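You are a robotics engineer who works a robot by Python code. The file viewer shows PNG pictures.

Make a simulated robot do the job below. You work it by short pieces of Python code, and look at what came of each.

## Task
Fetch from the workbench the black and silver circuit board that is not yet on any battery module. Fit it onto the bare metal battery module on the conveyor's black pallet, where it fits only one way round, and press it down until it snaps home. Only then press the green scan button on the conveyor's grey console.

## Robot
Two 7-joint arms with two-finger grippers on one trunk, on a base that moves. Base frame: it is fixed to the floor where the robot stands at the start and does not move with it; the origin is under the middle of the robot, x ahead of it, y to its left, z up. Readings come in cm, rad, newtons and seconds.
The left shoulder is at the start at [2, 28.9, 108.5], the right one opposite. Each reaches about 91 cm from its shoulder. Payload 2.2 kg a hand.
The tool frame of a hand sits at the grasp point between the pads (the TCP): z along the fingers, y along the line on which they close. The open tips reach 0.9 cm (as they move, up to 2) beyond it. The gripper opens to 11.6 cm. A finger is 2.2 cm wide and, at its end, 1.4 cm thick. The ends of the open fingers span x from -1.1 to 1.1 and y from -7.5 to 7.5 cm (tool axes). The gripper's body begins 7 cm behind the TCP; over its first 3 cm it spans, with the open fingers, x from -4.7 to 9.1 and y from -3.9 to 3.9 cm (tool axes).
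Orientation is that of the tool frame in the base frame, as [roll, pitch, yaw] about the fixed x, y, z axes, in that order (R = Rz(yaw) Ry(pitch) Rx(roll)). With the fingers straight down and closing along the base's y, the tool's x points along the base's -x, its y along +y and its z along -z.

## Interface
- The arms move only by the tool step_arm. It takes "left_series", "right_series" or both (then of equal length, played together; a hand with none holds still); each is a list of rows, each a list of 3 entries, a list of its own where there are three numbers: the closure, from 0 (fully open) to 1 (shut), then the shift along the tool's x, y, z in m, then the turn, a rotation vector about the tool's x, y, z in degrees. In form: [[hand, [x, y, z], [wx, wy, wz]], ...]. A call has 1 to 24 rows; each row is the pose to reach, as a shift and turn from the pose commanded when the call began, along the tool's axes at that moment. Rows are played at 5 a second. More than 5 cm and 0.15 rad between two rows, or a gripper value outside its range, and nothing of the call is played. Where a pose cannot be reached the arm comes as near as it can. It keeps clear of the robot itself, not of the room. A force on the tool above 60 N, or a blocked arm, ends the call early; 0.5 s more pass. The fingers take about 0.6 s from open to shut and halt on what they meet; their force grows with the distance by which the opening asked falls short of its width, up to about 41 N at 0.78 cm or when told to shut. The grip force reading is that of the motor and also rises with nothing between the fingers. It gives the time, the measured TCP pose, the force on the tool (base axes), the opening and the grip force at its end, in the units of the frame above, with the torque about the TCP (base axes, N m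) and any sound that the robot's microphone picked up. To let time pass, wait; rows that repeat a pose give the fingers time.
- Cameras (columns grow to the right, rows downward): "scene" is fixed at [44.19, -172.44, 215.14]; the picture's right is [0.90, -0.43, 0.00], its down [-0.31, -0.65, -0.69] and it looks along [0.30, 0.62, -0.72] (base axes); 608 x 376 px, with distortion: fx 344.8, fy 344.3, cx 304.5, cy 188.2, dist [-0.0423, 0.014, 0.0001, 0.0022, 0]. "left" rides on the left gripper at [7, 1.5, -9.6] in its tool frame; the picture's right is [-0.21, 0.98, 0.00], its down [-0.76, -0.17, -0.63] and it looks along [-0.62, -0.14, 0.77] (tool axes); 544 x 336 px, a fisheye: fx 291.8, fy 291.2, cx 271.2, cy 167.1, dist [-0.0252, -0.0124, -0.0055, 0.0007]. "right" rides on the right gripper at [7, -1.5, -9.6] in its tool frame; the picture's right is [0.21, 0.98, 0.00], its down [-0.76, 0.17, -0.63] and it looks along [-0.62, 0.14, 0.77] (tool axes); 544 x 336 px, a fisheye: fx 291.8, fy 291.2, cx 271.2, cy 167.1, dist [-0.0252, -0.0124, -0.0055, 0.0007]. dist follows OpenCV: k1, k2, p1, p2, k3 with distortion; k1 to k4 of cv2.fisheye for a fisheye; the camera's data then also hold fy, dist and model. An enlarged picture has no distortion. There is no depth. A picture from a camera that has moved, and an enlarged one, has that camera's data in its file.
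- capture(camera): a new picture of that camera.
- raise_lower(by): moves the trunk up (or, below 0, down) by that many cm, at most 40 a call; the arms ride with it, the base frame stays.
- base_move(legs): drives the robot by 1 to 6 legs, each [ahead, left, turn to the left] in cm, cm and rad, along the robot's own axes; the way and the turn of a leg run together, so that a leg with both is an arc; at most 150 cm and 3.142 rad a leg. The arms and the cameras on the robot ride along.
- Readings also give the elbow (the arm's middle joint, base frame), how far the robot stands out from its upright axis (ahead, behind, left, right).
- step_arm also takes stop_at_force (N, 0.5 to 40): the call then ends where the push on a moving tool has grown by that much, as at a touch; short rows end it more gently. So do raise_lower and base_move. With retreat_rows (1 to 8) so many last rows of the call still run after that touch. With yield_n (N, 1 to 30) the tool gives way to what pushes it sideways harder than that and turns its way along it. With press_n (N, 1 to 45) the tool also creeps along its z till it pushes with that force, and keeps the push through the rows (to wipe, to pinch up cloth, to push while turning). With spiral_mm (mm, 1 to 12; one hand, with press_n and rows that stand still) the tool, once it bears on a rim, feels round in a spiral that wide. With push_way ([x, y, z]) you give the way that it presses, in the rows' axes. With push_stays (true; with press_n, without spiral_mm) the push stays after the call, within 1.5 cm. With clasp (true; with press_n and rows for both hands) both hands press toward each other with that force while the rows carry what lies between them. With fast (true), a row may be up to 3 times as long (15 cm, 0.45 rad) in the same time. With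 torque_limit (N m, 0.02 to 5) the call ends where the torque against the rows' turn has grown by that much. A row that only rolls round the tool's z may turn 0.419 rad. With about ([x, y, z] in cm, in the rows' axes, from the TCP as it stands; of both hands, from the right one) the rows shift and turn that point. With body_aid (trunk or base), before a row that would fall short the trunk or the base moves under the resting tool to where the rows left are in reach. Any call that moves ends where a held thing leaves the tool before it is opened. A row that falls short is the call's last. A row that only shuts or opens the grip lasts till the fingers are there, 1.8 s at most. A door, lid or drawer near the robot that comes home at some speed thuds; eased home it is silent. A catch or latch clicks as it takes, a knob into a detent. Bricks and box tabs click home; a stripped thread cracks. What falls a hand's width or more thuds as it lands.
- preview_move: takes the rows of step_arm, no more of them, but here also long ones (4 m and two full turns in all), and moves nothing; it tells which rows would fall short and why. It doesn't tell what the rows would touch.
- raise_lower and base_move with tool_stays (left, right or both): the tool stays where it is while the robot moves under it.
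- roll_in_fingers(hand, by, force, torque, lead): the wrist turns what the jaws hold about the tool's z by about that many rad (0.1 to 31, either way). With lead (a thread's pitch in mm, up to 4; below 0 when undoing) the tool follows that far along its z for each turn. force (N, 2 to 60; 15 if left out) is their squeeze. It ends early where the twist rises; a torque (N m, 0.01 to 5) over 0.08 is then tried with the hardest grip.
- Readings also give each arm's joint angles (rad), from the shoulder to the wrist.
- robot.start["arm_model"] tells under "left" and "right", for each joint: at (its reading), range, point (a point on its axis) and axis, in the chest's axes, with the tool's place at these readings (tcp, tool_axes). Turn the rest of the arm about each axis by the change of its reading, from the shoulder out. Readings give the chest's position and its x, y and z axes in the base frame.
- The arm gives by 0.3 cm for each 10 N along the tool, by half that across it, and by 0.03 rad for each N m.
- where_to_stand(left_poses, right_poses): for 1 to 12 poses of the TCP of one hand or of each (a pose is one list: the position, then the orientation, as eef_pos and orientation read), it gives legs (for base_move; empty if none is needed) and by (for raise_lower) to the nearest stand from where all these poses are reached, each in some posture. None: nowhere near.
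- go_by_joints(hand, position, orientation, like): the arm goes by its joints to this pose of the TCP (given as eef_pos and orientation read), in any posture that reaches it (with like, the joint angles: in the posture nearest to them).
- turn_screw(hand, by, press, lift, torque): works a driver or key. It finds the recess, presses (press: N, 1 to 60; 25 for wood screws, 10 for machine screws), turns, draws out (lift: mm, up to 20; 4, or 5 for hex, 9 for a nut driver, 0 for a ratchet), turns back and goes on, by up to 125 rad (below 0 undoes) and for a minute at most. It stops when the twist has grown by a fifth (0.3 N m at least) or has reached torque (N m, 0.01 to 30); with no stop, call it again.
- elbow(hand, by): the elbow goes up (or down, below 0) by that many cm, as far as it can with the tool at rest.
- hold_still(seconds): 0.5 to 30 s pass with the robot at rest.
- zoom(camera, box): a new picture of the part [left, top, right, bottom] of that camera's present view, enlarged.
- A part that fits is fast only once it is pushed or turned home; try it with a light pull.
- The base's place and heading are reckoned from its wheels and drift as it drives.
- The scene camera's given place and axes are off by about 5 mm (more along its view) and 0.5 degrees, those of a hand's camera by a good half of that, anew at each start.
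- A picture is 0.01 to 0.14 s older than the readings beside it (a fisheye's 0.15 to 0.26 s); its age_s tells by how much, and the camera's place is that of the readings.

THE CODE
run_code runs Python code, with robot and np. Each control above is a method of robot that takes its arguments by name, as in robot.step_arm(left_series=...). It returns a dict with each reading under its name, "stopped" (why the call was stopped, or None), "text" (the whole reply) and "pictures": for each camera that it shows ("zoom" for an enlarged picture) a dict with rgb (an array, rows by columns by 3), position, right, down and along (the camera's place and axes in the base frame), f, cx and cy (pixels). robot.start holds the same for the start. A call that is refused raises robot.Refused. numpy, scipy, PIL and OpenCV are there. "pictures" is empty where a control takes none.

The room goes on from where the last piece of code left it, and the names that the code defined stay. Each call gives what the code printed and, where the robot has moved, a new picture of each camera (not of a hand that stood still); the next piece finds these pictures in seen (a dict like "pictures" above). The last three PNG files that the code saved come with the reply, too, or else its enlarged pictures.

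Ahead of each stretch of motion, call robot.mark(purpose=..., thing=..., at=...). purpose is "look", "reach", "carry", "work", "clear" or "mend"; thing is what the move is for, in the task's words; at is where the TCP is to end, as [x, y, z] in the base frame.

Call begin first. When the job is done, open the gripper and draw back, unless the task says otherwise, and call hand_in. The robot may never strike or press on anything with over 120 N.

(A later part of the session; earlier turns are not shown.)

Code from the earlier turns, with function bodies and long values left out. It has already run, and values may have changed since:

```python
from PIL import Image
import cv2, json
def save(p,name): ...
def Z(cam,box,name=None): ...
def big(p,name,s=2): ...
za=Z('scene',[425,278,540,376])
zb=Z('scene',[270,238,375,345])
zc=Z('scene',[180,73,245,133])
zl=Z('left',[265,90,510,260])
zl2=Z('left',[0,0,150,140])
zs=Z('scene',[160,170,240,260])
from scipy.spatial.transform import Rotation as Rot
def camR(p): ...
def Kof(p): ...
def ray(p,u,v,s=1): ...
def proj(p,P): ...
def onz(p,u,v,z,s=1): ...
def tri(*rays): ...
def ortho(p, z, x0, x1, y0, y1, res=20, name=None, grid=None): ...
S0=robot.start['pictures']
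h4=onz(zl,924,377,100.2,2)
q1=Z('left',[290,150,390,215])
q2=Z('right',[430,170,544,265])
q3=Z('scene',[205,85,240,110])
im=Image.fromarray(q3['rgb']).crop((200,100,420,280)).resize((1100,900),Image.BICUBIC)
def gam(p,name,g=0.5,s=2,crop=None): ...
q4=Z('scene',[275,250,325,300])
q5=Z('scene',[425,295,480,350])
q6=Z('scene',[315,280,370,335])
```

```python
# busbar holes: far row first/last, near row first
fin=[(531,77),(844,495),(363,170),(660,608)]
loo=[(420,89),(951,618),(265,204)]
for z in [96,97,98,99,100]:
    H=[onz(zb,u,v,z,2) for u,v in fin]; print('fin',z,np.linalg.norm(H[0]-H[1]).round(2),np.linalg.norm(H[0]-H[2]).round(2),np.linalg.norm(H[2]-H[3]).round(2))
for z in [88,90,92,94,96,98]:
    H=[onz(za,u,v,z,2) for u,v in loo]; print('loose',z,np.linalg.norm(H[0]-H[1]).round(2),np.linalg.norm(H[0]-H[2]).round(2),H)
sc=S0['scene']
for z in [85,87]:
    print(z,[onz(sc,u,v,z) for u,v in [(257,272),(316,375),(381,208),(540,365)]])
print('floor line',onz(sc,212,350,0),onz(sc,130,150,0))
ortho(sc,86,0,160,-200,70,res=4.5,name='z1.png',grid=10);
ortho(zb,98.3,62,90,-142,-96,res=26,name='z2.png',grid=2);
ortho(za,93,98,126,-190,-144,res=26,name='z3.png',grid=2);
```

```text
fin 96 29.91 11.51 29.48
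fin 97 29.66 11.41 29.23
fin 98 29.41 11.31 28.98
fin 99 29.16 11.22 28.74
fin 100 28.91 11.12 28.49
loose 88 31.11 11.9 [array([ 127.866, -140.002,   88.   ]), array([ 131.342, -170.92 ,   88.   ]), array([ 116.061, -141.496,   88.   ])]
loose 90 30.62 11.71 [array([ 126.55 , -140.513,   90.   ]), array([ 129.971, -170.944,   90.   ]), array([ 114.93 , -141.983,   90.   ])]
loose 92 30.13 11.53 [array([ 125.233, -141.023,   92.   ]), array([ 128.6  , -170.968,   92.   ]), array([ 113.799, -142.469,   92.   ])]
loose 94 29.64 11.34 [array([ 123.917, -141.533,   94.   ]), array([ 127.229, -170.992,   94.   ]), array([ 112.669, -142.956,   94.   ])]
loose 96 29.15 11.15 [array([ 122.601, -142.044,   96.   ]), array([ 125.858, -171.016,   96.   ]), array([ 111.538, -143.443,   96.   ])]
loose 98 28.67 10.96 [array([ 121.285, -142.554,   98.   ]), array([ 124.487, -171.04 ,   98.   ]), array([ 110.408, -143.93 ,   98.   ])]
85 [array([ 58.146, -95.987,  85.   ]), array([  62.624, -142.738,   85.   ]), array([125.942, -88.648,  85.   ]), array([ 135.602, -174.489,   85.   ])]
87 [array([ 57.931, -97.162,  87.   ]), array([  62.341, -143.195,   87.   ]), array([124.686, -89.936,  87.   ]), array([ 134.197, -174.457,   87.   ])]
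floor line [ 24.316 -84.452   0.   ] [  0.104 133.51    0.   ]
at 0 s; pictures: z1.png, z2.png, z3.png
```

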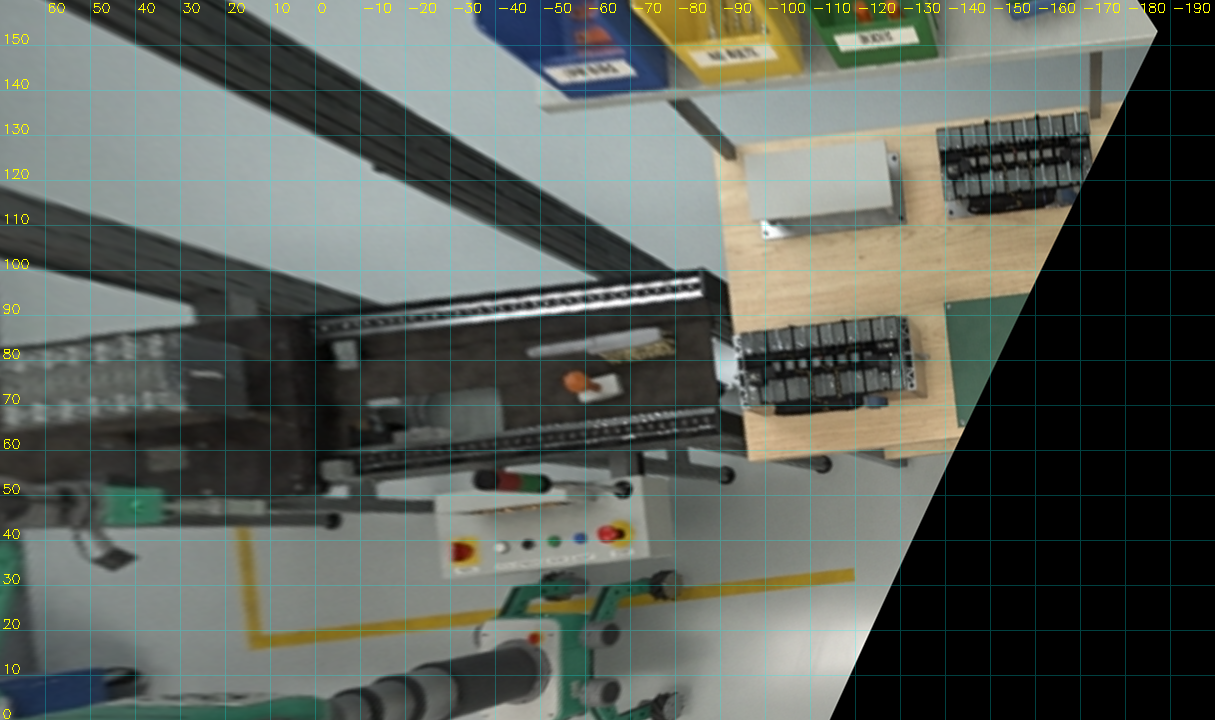

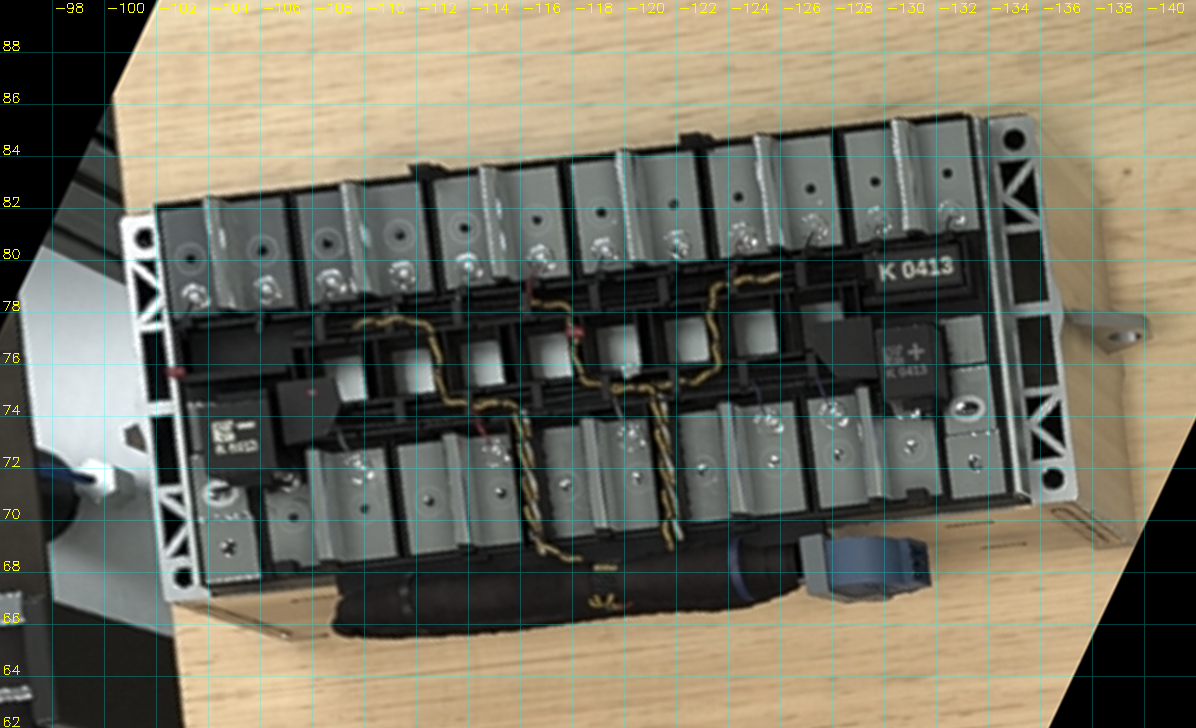

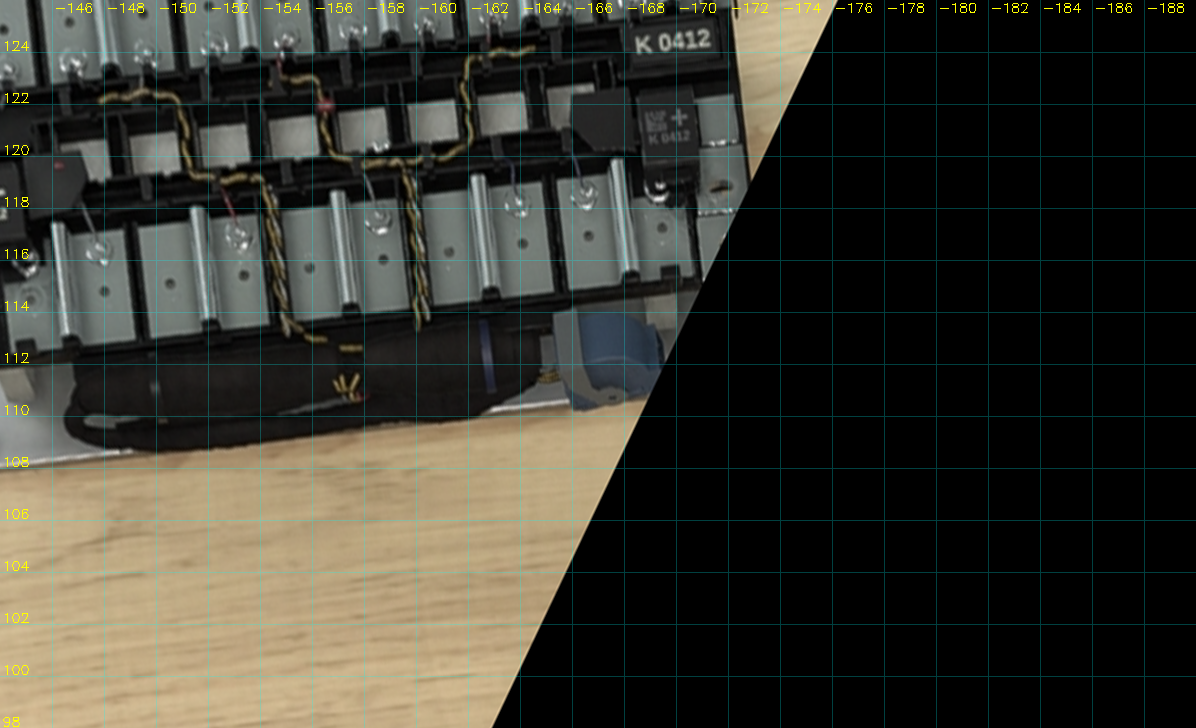

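```python
print([onz(sc,u,375,0) for u in (0,150,300)])
r1=Z('right',[0,10,130,336]); gam(r1,'z1.png',0.8)
r2=Z('scene',[80,180,260,310]); gam(r2,'z2.png',0.8)
r3=Z('scene',[330,100,608,376]); gam(r3,'z3.png',0.8)
```

```text
[array([-92.52 , -46.403,  -0.   ]), array([-12.115, -83.058,   0.   ]), array([  66.381, -119.423,    0.   ])]
at 0 s; pictures: z1.png, z2.png, z3.png
```

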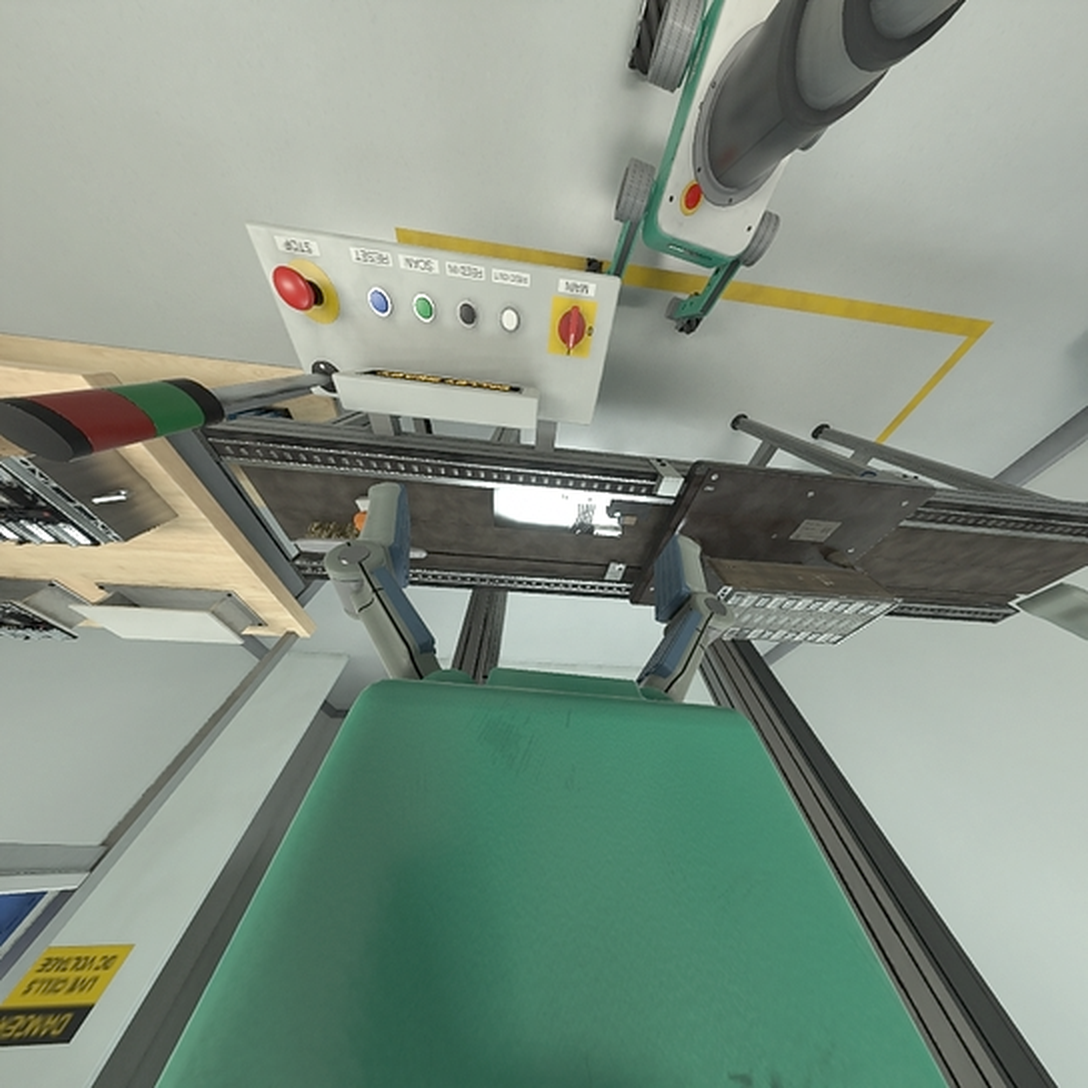

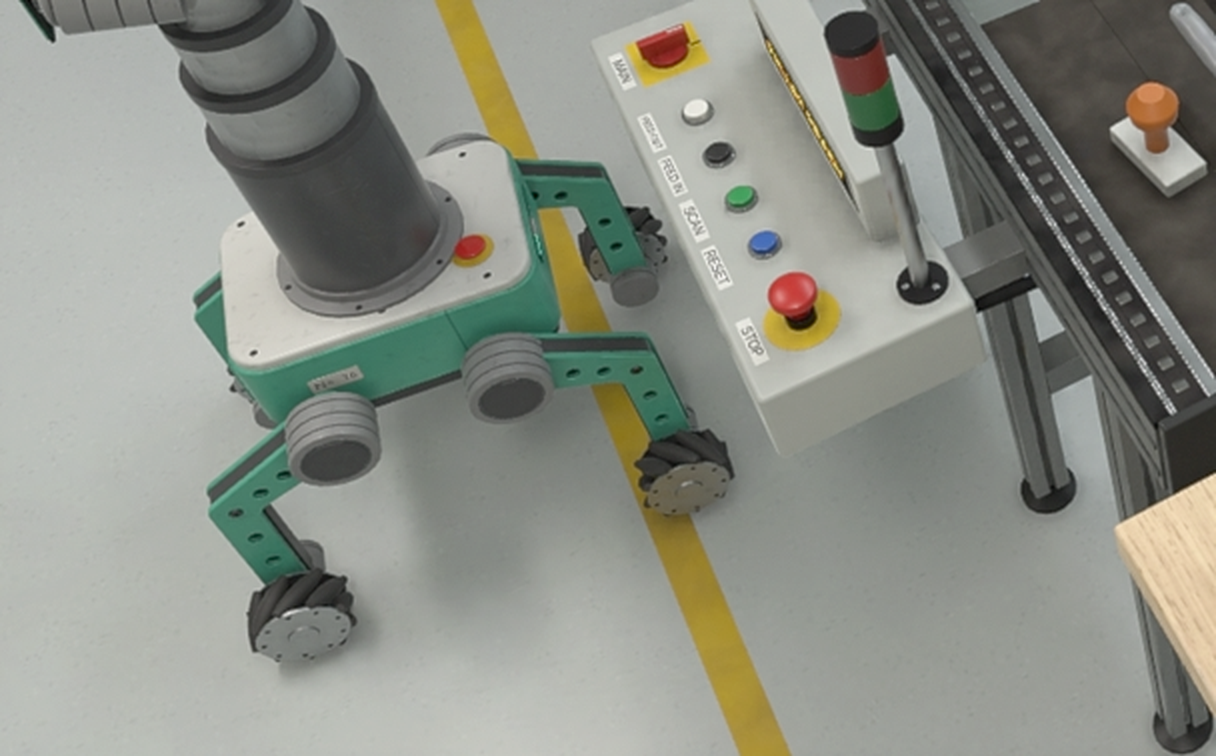

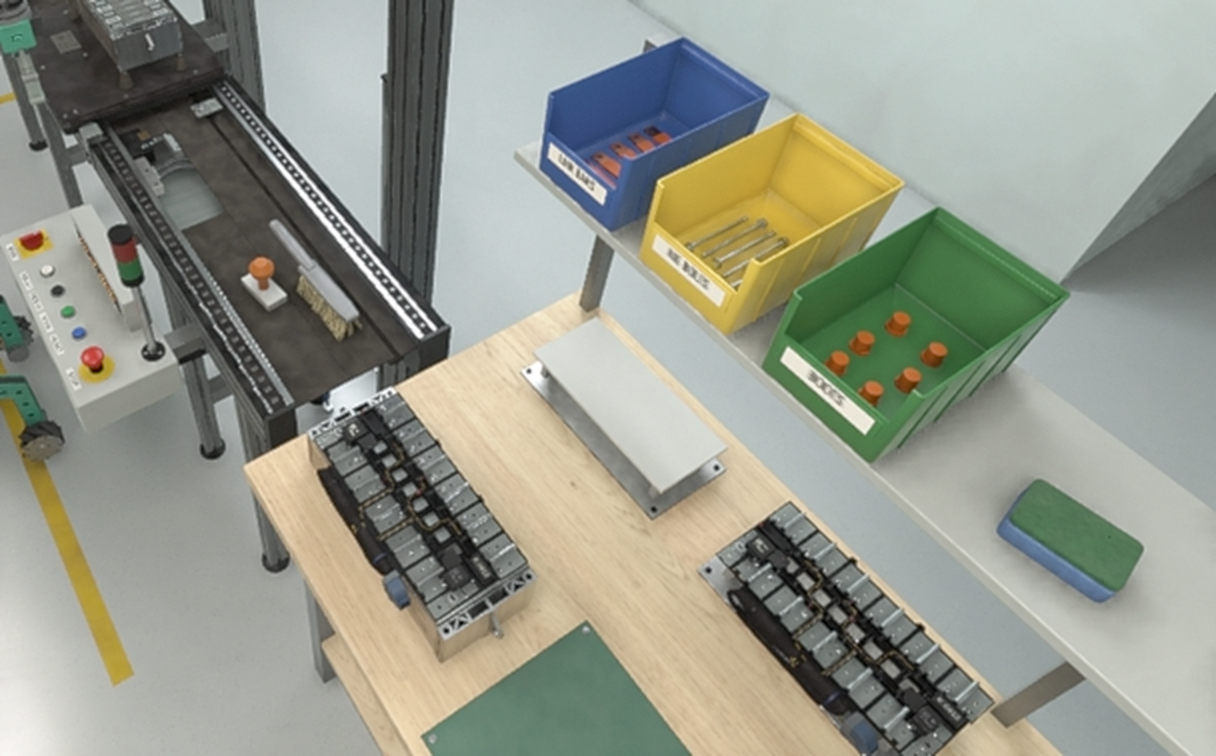

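```python
r4=Z('right',[0,170,90,260]); gam(r4,'z1.png',0.8)
r5=Z('right',[0,20,70,140]); gam(r5,'z2.png',0.8)
l5=Z('left',[0,130,110,330]); gam(l5,'z3.png',0.8)
print('tower top',tri(ray(r1,20,430,2),ray(zs,698,128,2)),'tower base',tri(ray(r1,325,373,2),ray(zs,802,495,2)))
print('green',tri(ray(zs,538,369,2),ray(zl2,451,922,2),ray(r1,423,307,2)))
print('wheel FR',onz(r2,688,490,5,2),'RR',onz(r2,303,636,5,2))
```

```text
tower top (array([ 51.981, -65.105, 112.422]), [0.47, 0.47]) tower base (array([ 51.797, -65.257,  82.012]), [0.3, 0.3])
green (array([ 40.299, -49.408,  81.952]), [0.49, 0.12, 0.51])
wheel FR [ 21.082 -21.869   5.   ] RR [-23.024 -22.141   5.   ]
at 0 s; pictures: z1.png, z2.png, z3.png
```

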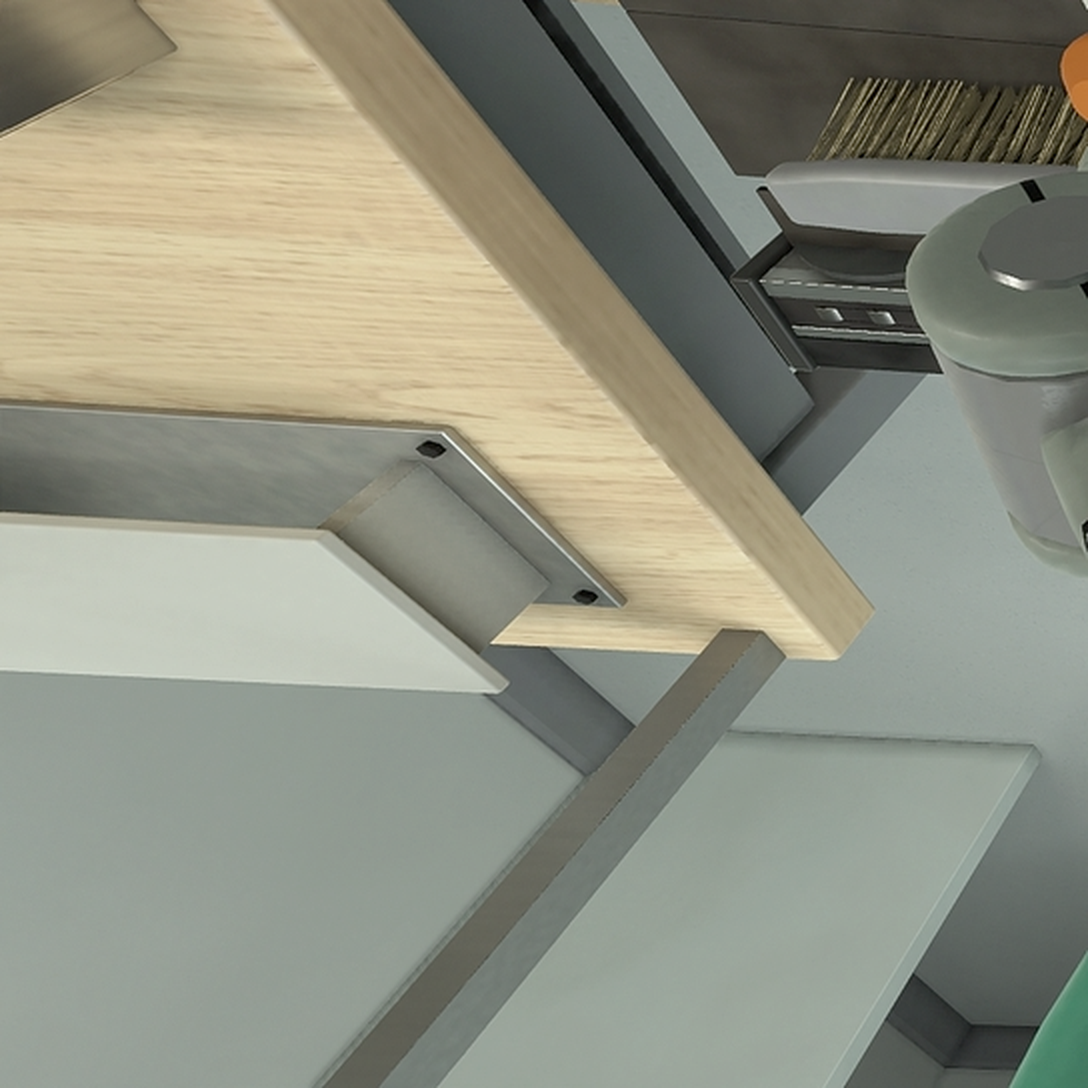

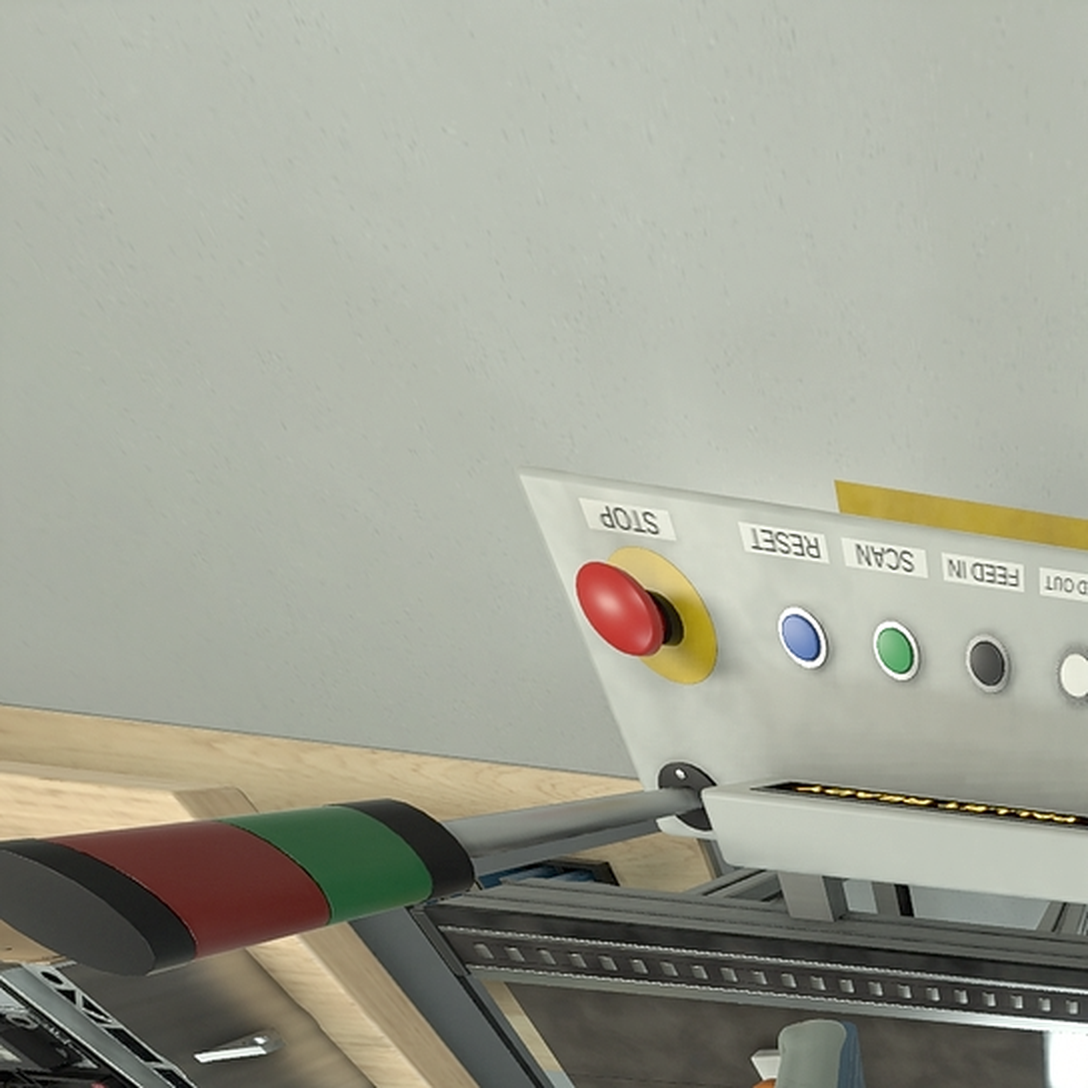

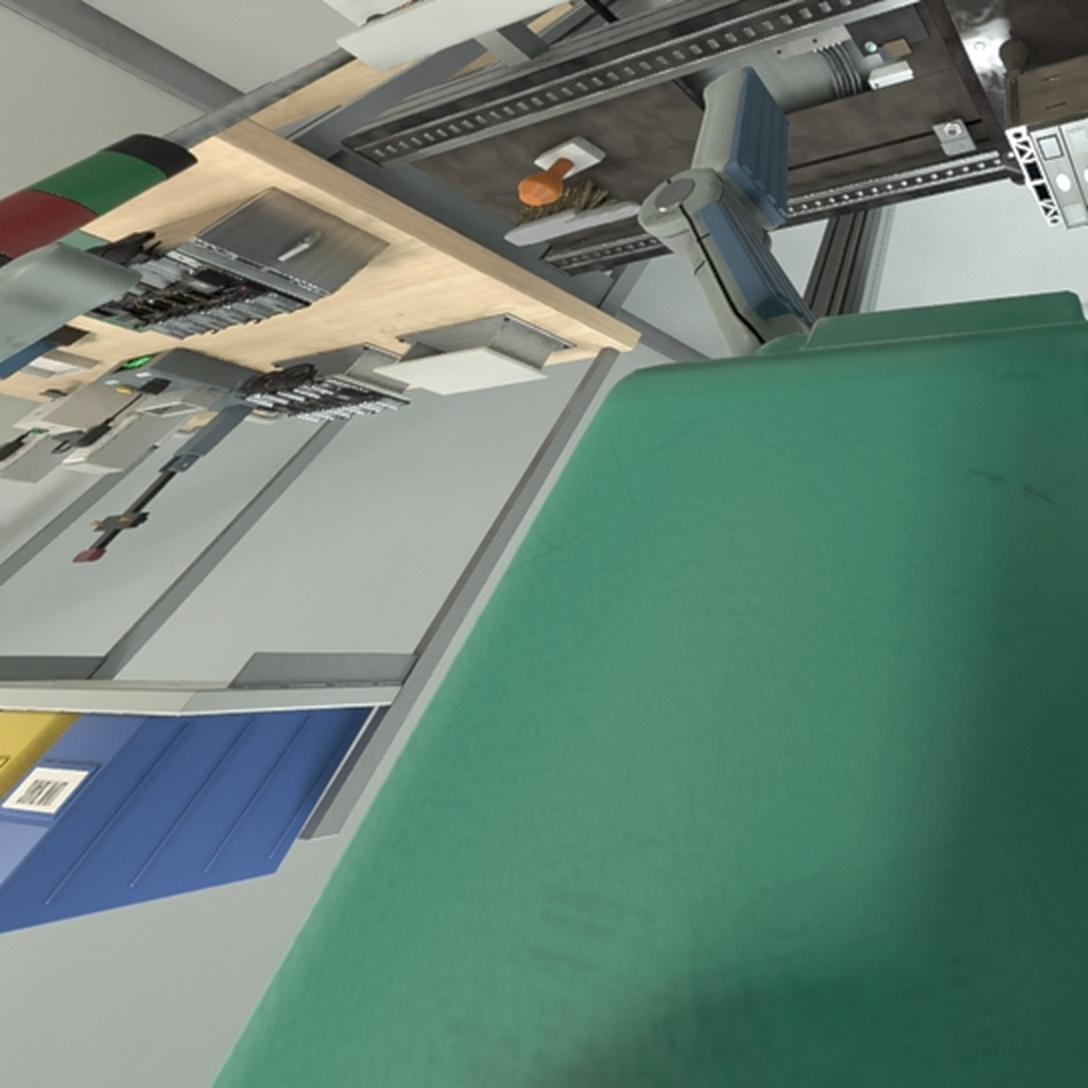

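```python
print('shelf corner top',tri(ray(l5,178,716,2),ray(r3,514,153,2)))
print('bench corner',tri(ray(l5,215,135,2),ray(r3,245,466,2),ray(r5,200,793,2)))
print('stand bolt',tri(ray(r4,430,449,2),ray(r3,531,373,2)))
print('stand top corners',tri(ray(r4,320,540,2),ray(r3,535,354,2)),tri(ray(r4,500,694,2),ray(r3,594,317,2)))
print('loose board corner',tri(ray(l5,407,403,2),ray(za,432,52,2),ray(r1,77,637,2)))
print(proj(S0['left'],[[120,-157,95],[80,-118,98],[104,-95,130]]))
l6=Z('left',[0,255,35,300]); gam(l6,'z1.png',0.7)
l7=Z('left',[0,215,30,260]); gam(l7,'z2.png',0.7)
l8=Z('left',[0,150,10,330]); gam(l8,'z3.png',0.8)
```

```text
shelf corner top (array([102.969, -94.323, 132.779]), [0.31, 0.31])
bench corner (array([ 58.529, -96.303,  85.693]), [0.31, 0.46, 0.45])
stand bolt (array([ 108.264, -101.149,   87.241]), [0.54, 0.54])
stand top corners (array([ 108.249, -101.159,   92.727]), [0.6, 0.6]) (array([121.301, -99.061,  93.193]), [0.6, 0.6])
loose board corner (array([ 126.47 , -139.932,   93.352]), [0.52, 0.13, 0.63])
[[ 12.664 285.627]
 [-13.749 246.205]
 [ 24.164 350.776]]
at 0 s; pictures: z1.png, z2.png, z3.png
```

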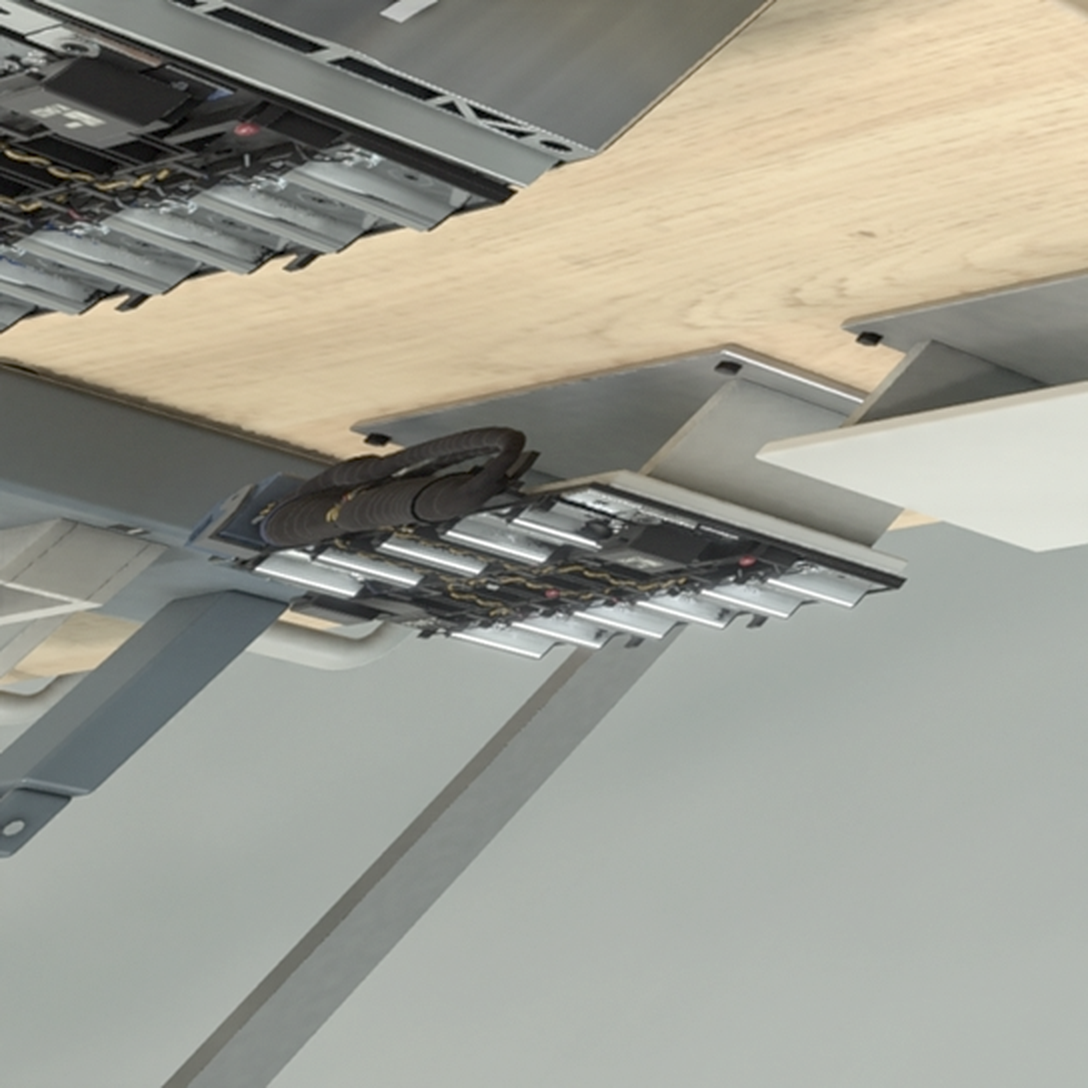

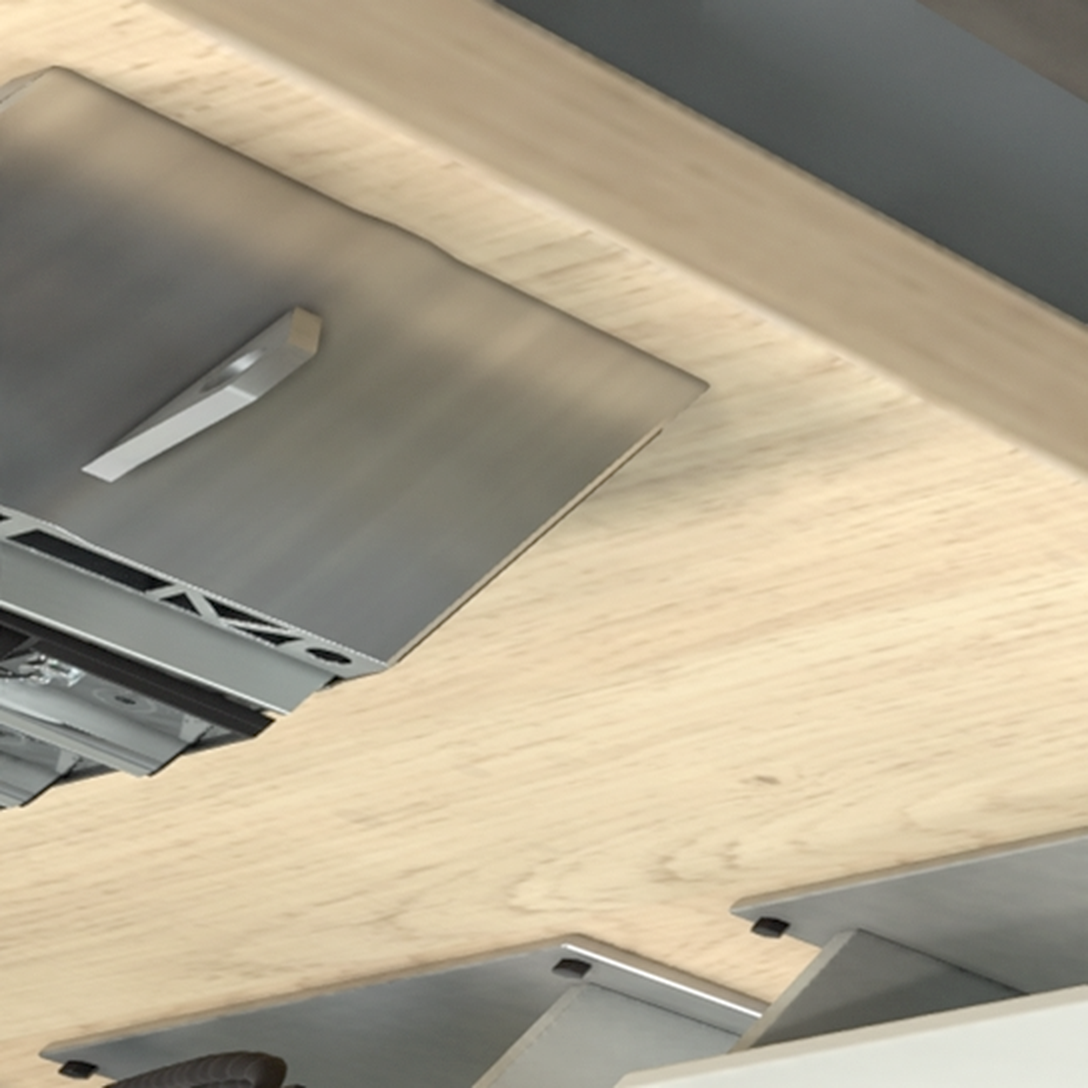

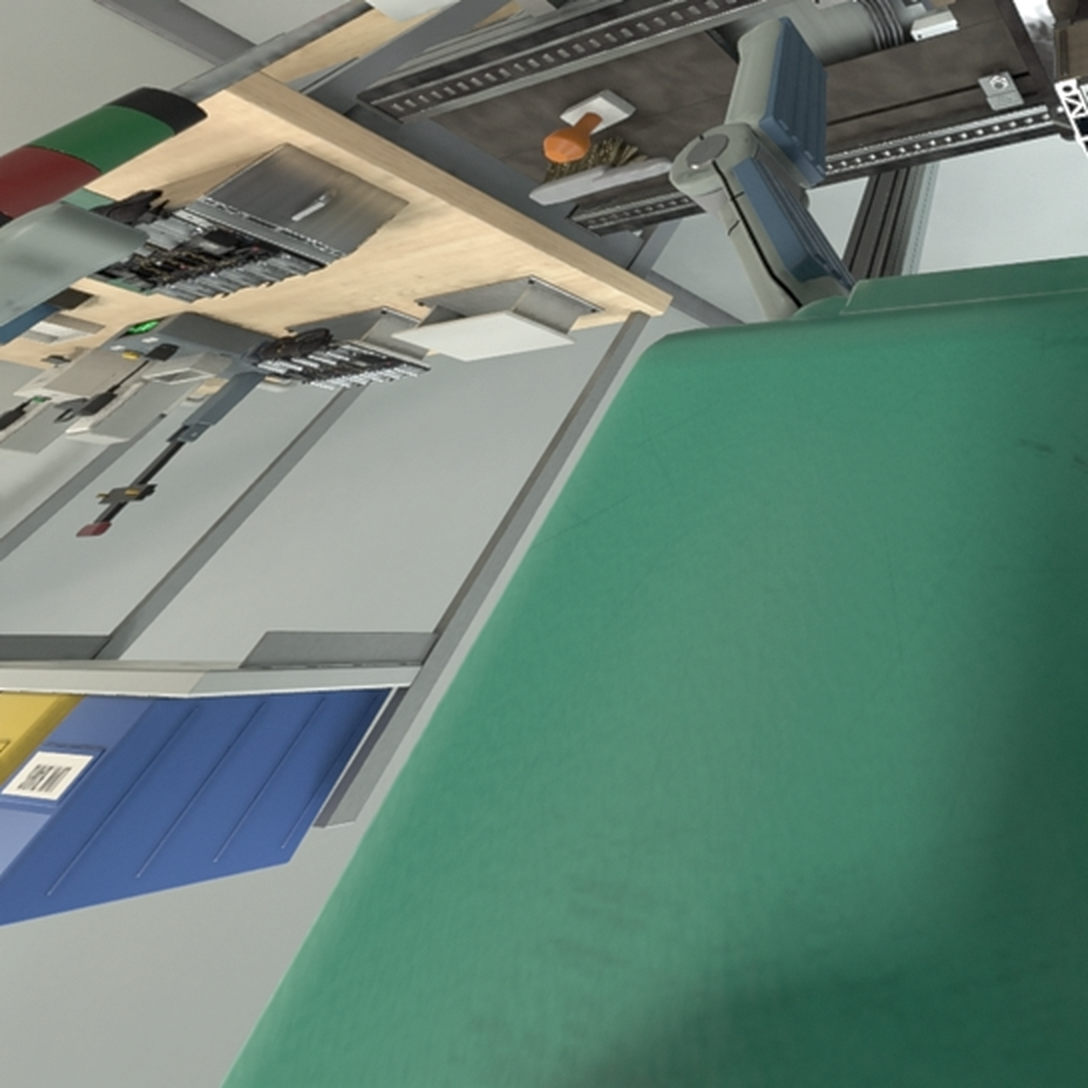

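```python
def orthoF(p,c,yaw,z,a0,a1,b0,b1,res=20,name=None,grid=None,g=1.0,Rm=None):
    # local frame a (ahead), b (left) about c turned by yaw; picture: a up, b to the left
    xs=np.arange(a1,a0,-1/res); ys=np.arange(b1,b0,-1/res)
    A,B=np.meshgrid(xs,ys,indexing='ij')
    if Rm is None: Rm=Rot.from_euler('z',yaw).as_matrix()
    P=np.stack([A.ravel(),B.ravel(),np.zeros(A.size)],1)@Rm.T+np.array([c[0],c[1],z])
    uv=proj(p,P).astype(np.float32)
    im=cv2.remap(p['rgb'],uv[:,0].reshape(A.shape),uv[:,1].reshape(A.shape),cv2.INTER_CUBIC)
    im=(255*(im/255.)**g).astype(np.uint8)
    if grid:
        ov=im.copy()
        for x in np.arange(np.ceil(a0/grid)*grid,a1,grid):
            r=int(round((a1-x)*res)); cv2.line(ov,(0,r),(im.shape[1],r),(0,255,255),1)
        for y in np.arange(np.ceil(b0/grid)*grid,b1,grid):
            cc=int(round((b1-y)*res)); cv2.line(ov,(cc,0),(cc,im.shape[0]),(0,255,255),1)
        im=cv2.addWeighted(im,.8,ov,.2,0)
        for x in np.arange(np.ceil(a0/grid)*grid,a1,grid):
            cv2.putText(im,f'{x:g}',(2,int((a1-x)*res)-2),0,.45,(255,0,0),1)
        for y in np.arange(np.ceil(b0/grid)*grid,b1,grid):
            cv2.putText(im,f'{y:g}',(int((b1-y)*res)+2,12),0,.45,(255,0,0),1)
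    if name: save(im,name)
    return im
YAW=np.radians(6.4)
f1=Z('scene',[295,265,350,315]); f2=Z('scene',[455,308,510,358])
zf=98.5; zl_=95.5
Hf=[onz(zb,u,v,zf,2) for u,v in fin]; Hl=[onz(za,u,v,zl_,2) for u,v in loo]
ex=np.array([np.cos(YAW),np.sin(YAW),0]); ey=np.array([-np.sin(YAW),np.cos(YAW),0]); ez=np.array([0,0,1.])
cf=(Hf[0]+Hf[1])/2-ex*5.2; cl=(Hl[0]+Hl[1])/2-ex*5.2
print(cf,cl,np.degrees(np.arctan2(-(Hf[0]-Hf[1])[0],(Hf[0]-Hf[1])[1])),np.degrees(np.arctan2(-(Hl[0]-Hl[1])[0],(Hl[0]-Hl[1])[1])))
orthoF(f1,cf,YAW,zf,-11,9,-10,10,res=50,name='z1.png',grid=1,g=.5);
orthoF(f2,cl,YAW,zl_,-11,9,-10,10,res=50,name='z2.png',grid=1,g=.5);
for c in (cf,cl):
    d=c-sc['position']; print('shift per cm height',d@ex/-d[2],d@ey/-d[2])
```

```text
[  76.478 -118.565   98.5  ] [ 119.398 -157.043   95.5  ] 6.344060020916821 6.41492452978969
shift per cm height 0.32658040401890714 0.4281548700373715
shift per cm height 0.6390458719540815 0.05782483212629302
at 0 s; pictures: z1.png, z2.png
```

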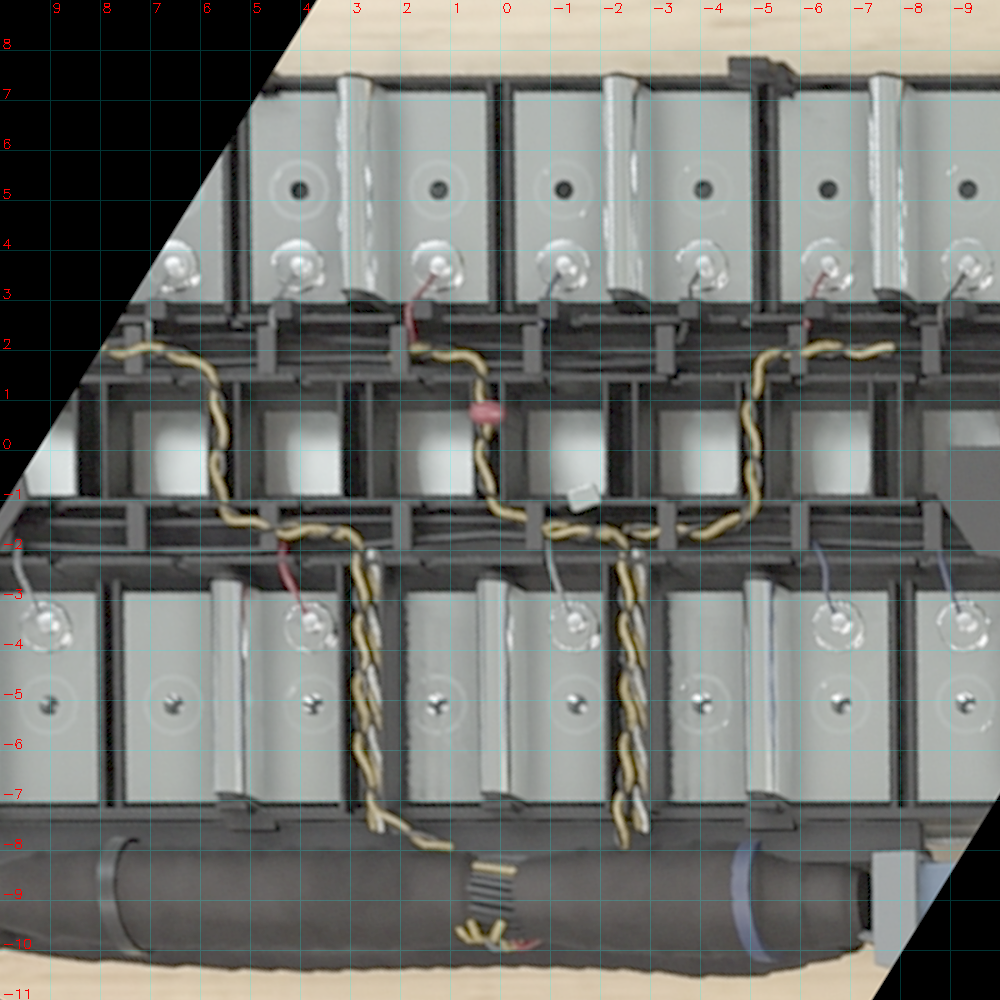

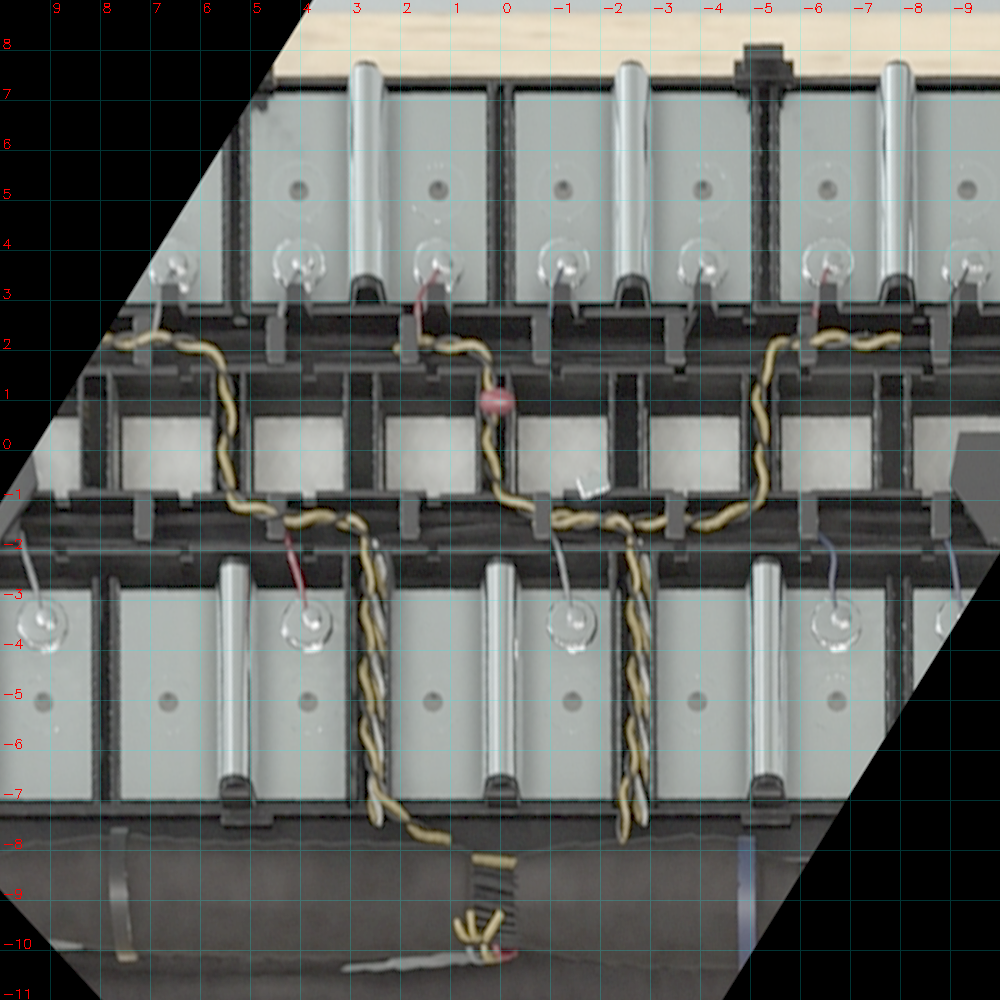

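```python
def ZP(cam,P,half,ref=None):
    p=ref if ref is not None else robot.capture(camera=cam)['pictures'][cam]
    u,v=proj(p,P)[0]; H,W=p['rgb'].shape[:2]
    hv=half*(0.62 if cam=='scene' else 1)
    return Z(cam,[int(max(0,u-half)),int(max(0,v-hv)),int(min(W,u+half)),int(min(H,v+hv))])
k1=ZP('left',[80.3,16.2,101.2],22); big(k1,'z1.png')
k2=ZP('right',[80.3,16.2,101.2],18); big(k2,'z2.png')
k3=ZP('scene',cf+ex*7.5-ey*9.7,14); gam(k3,'z3.png',0.8)
```

```text
at 0 s; pictures: z1.png, z2.png, z3.png
```

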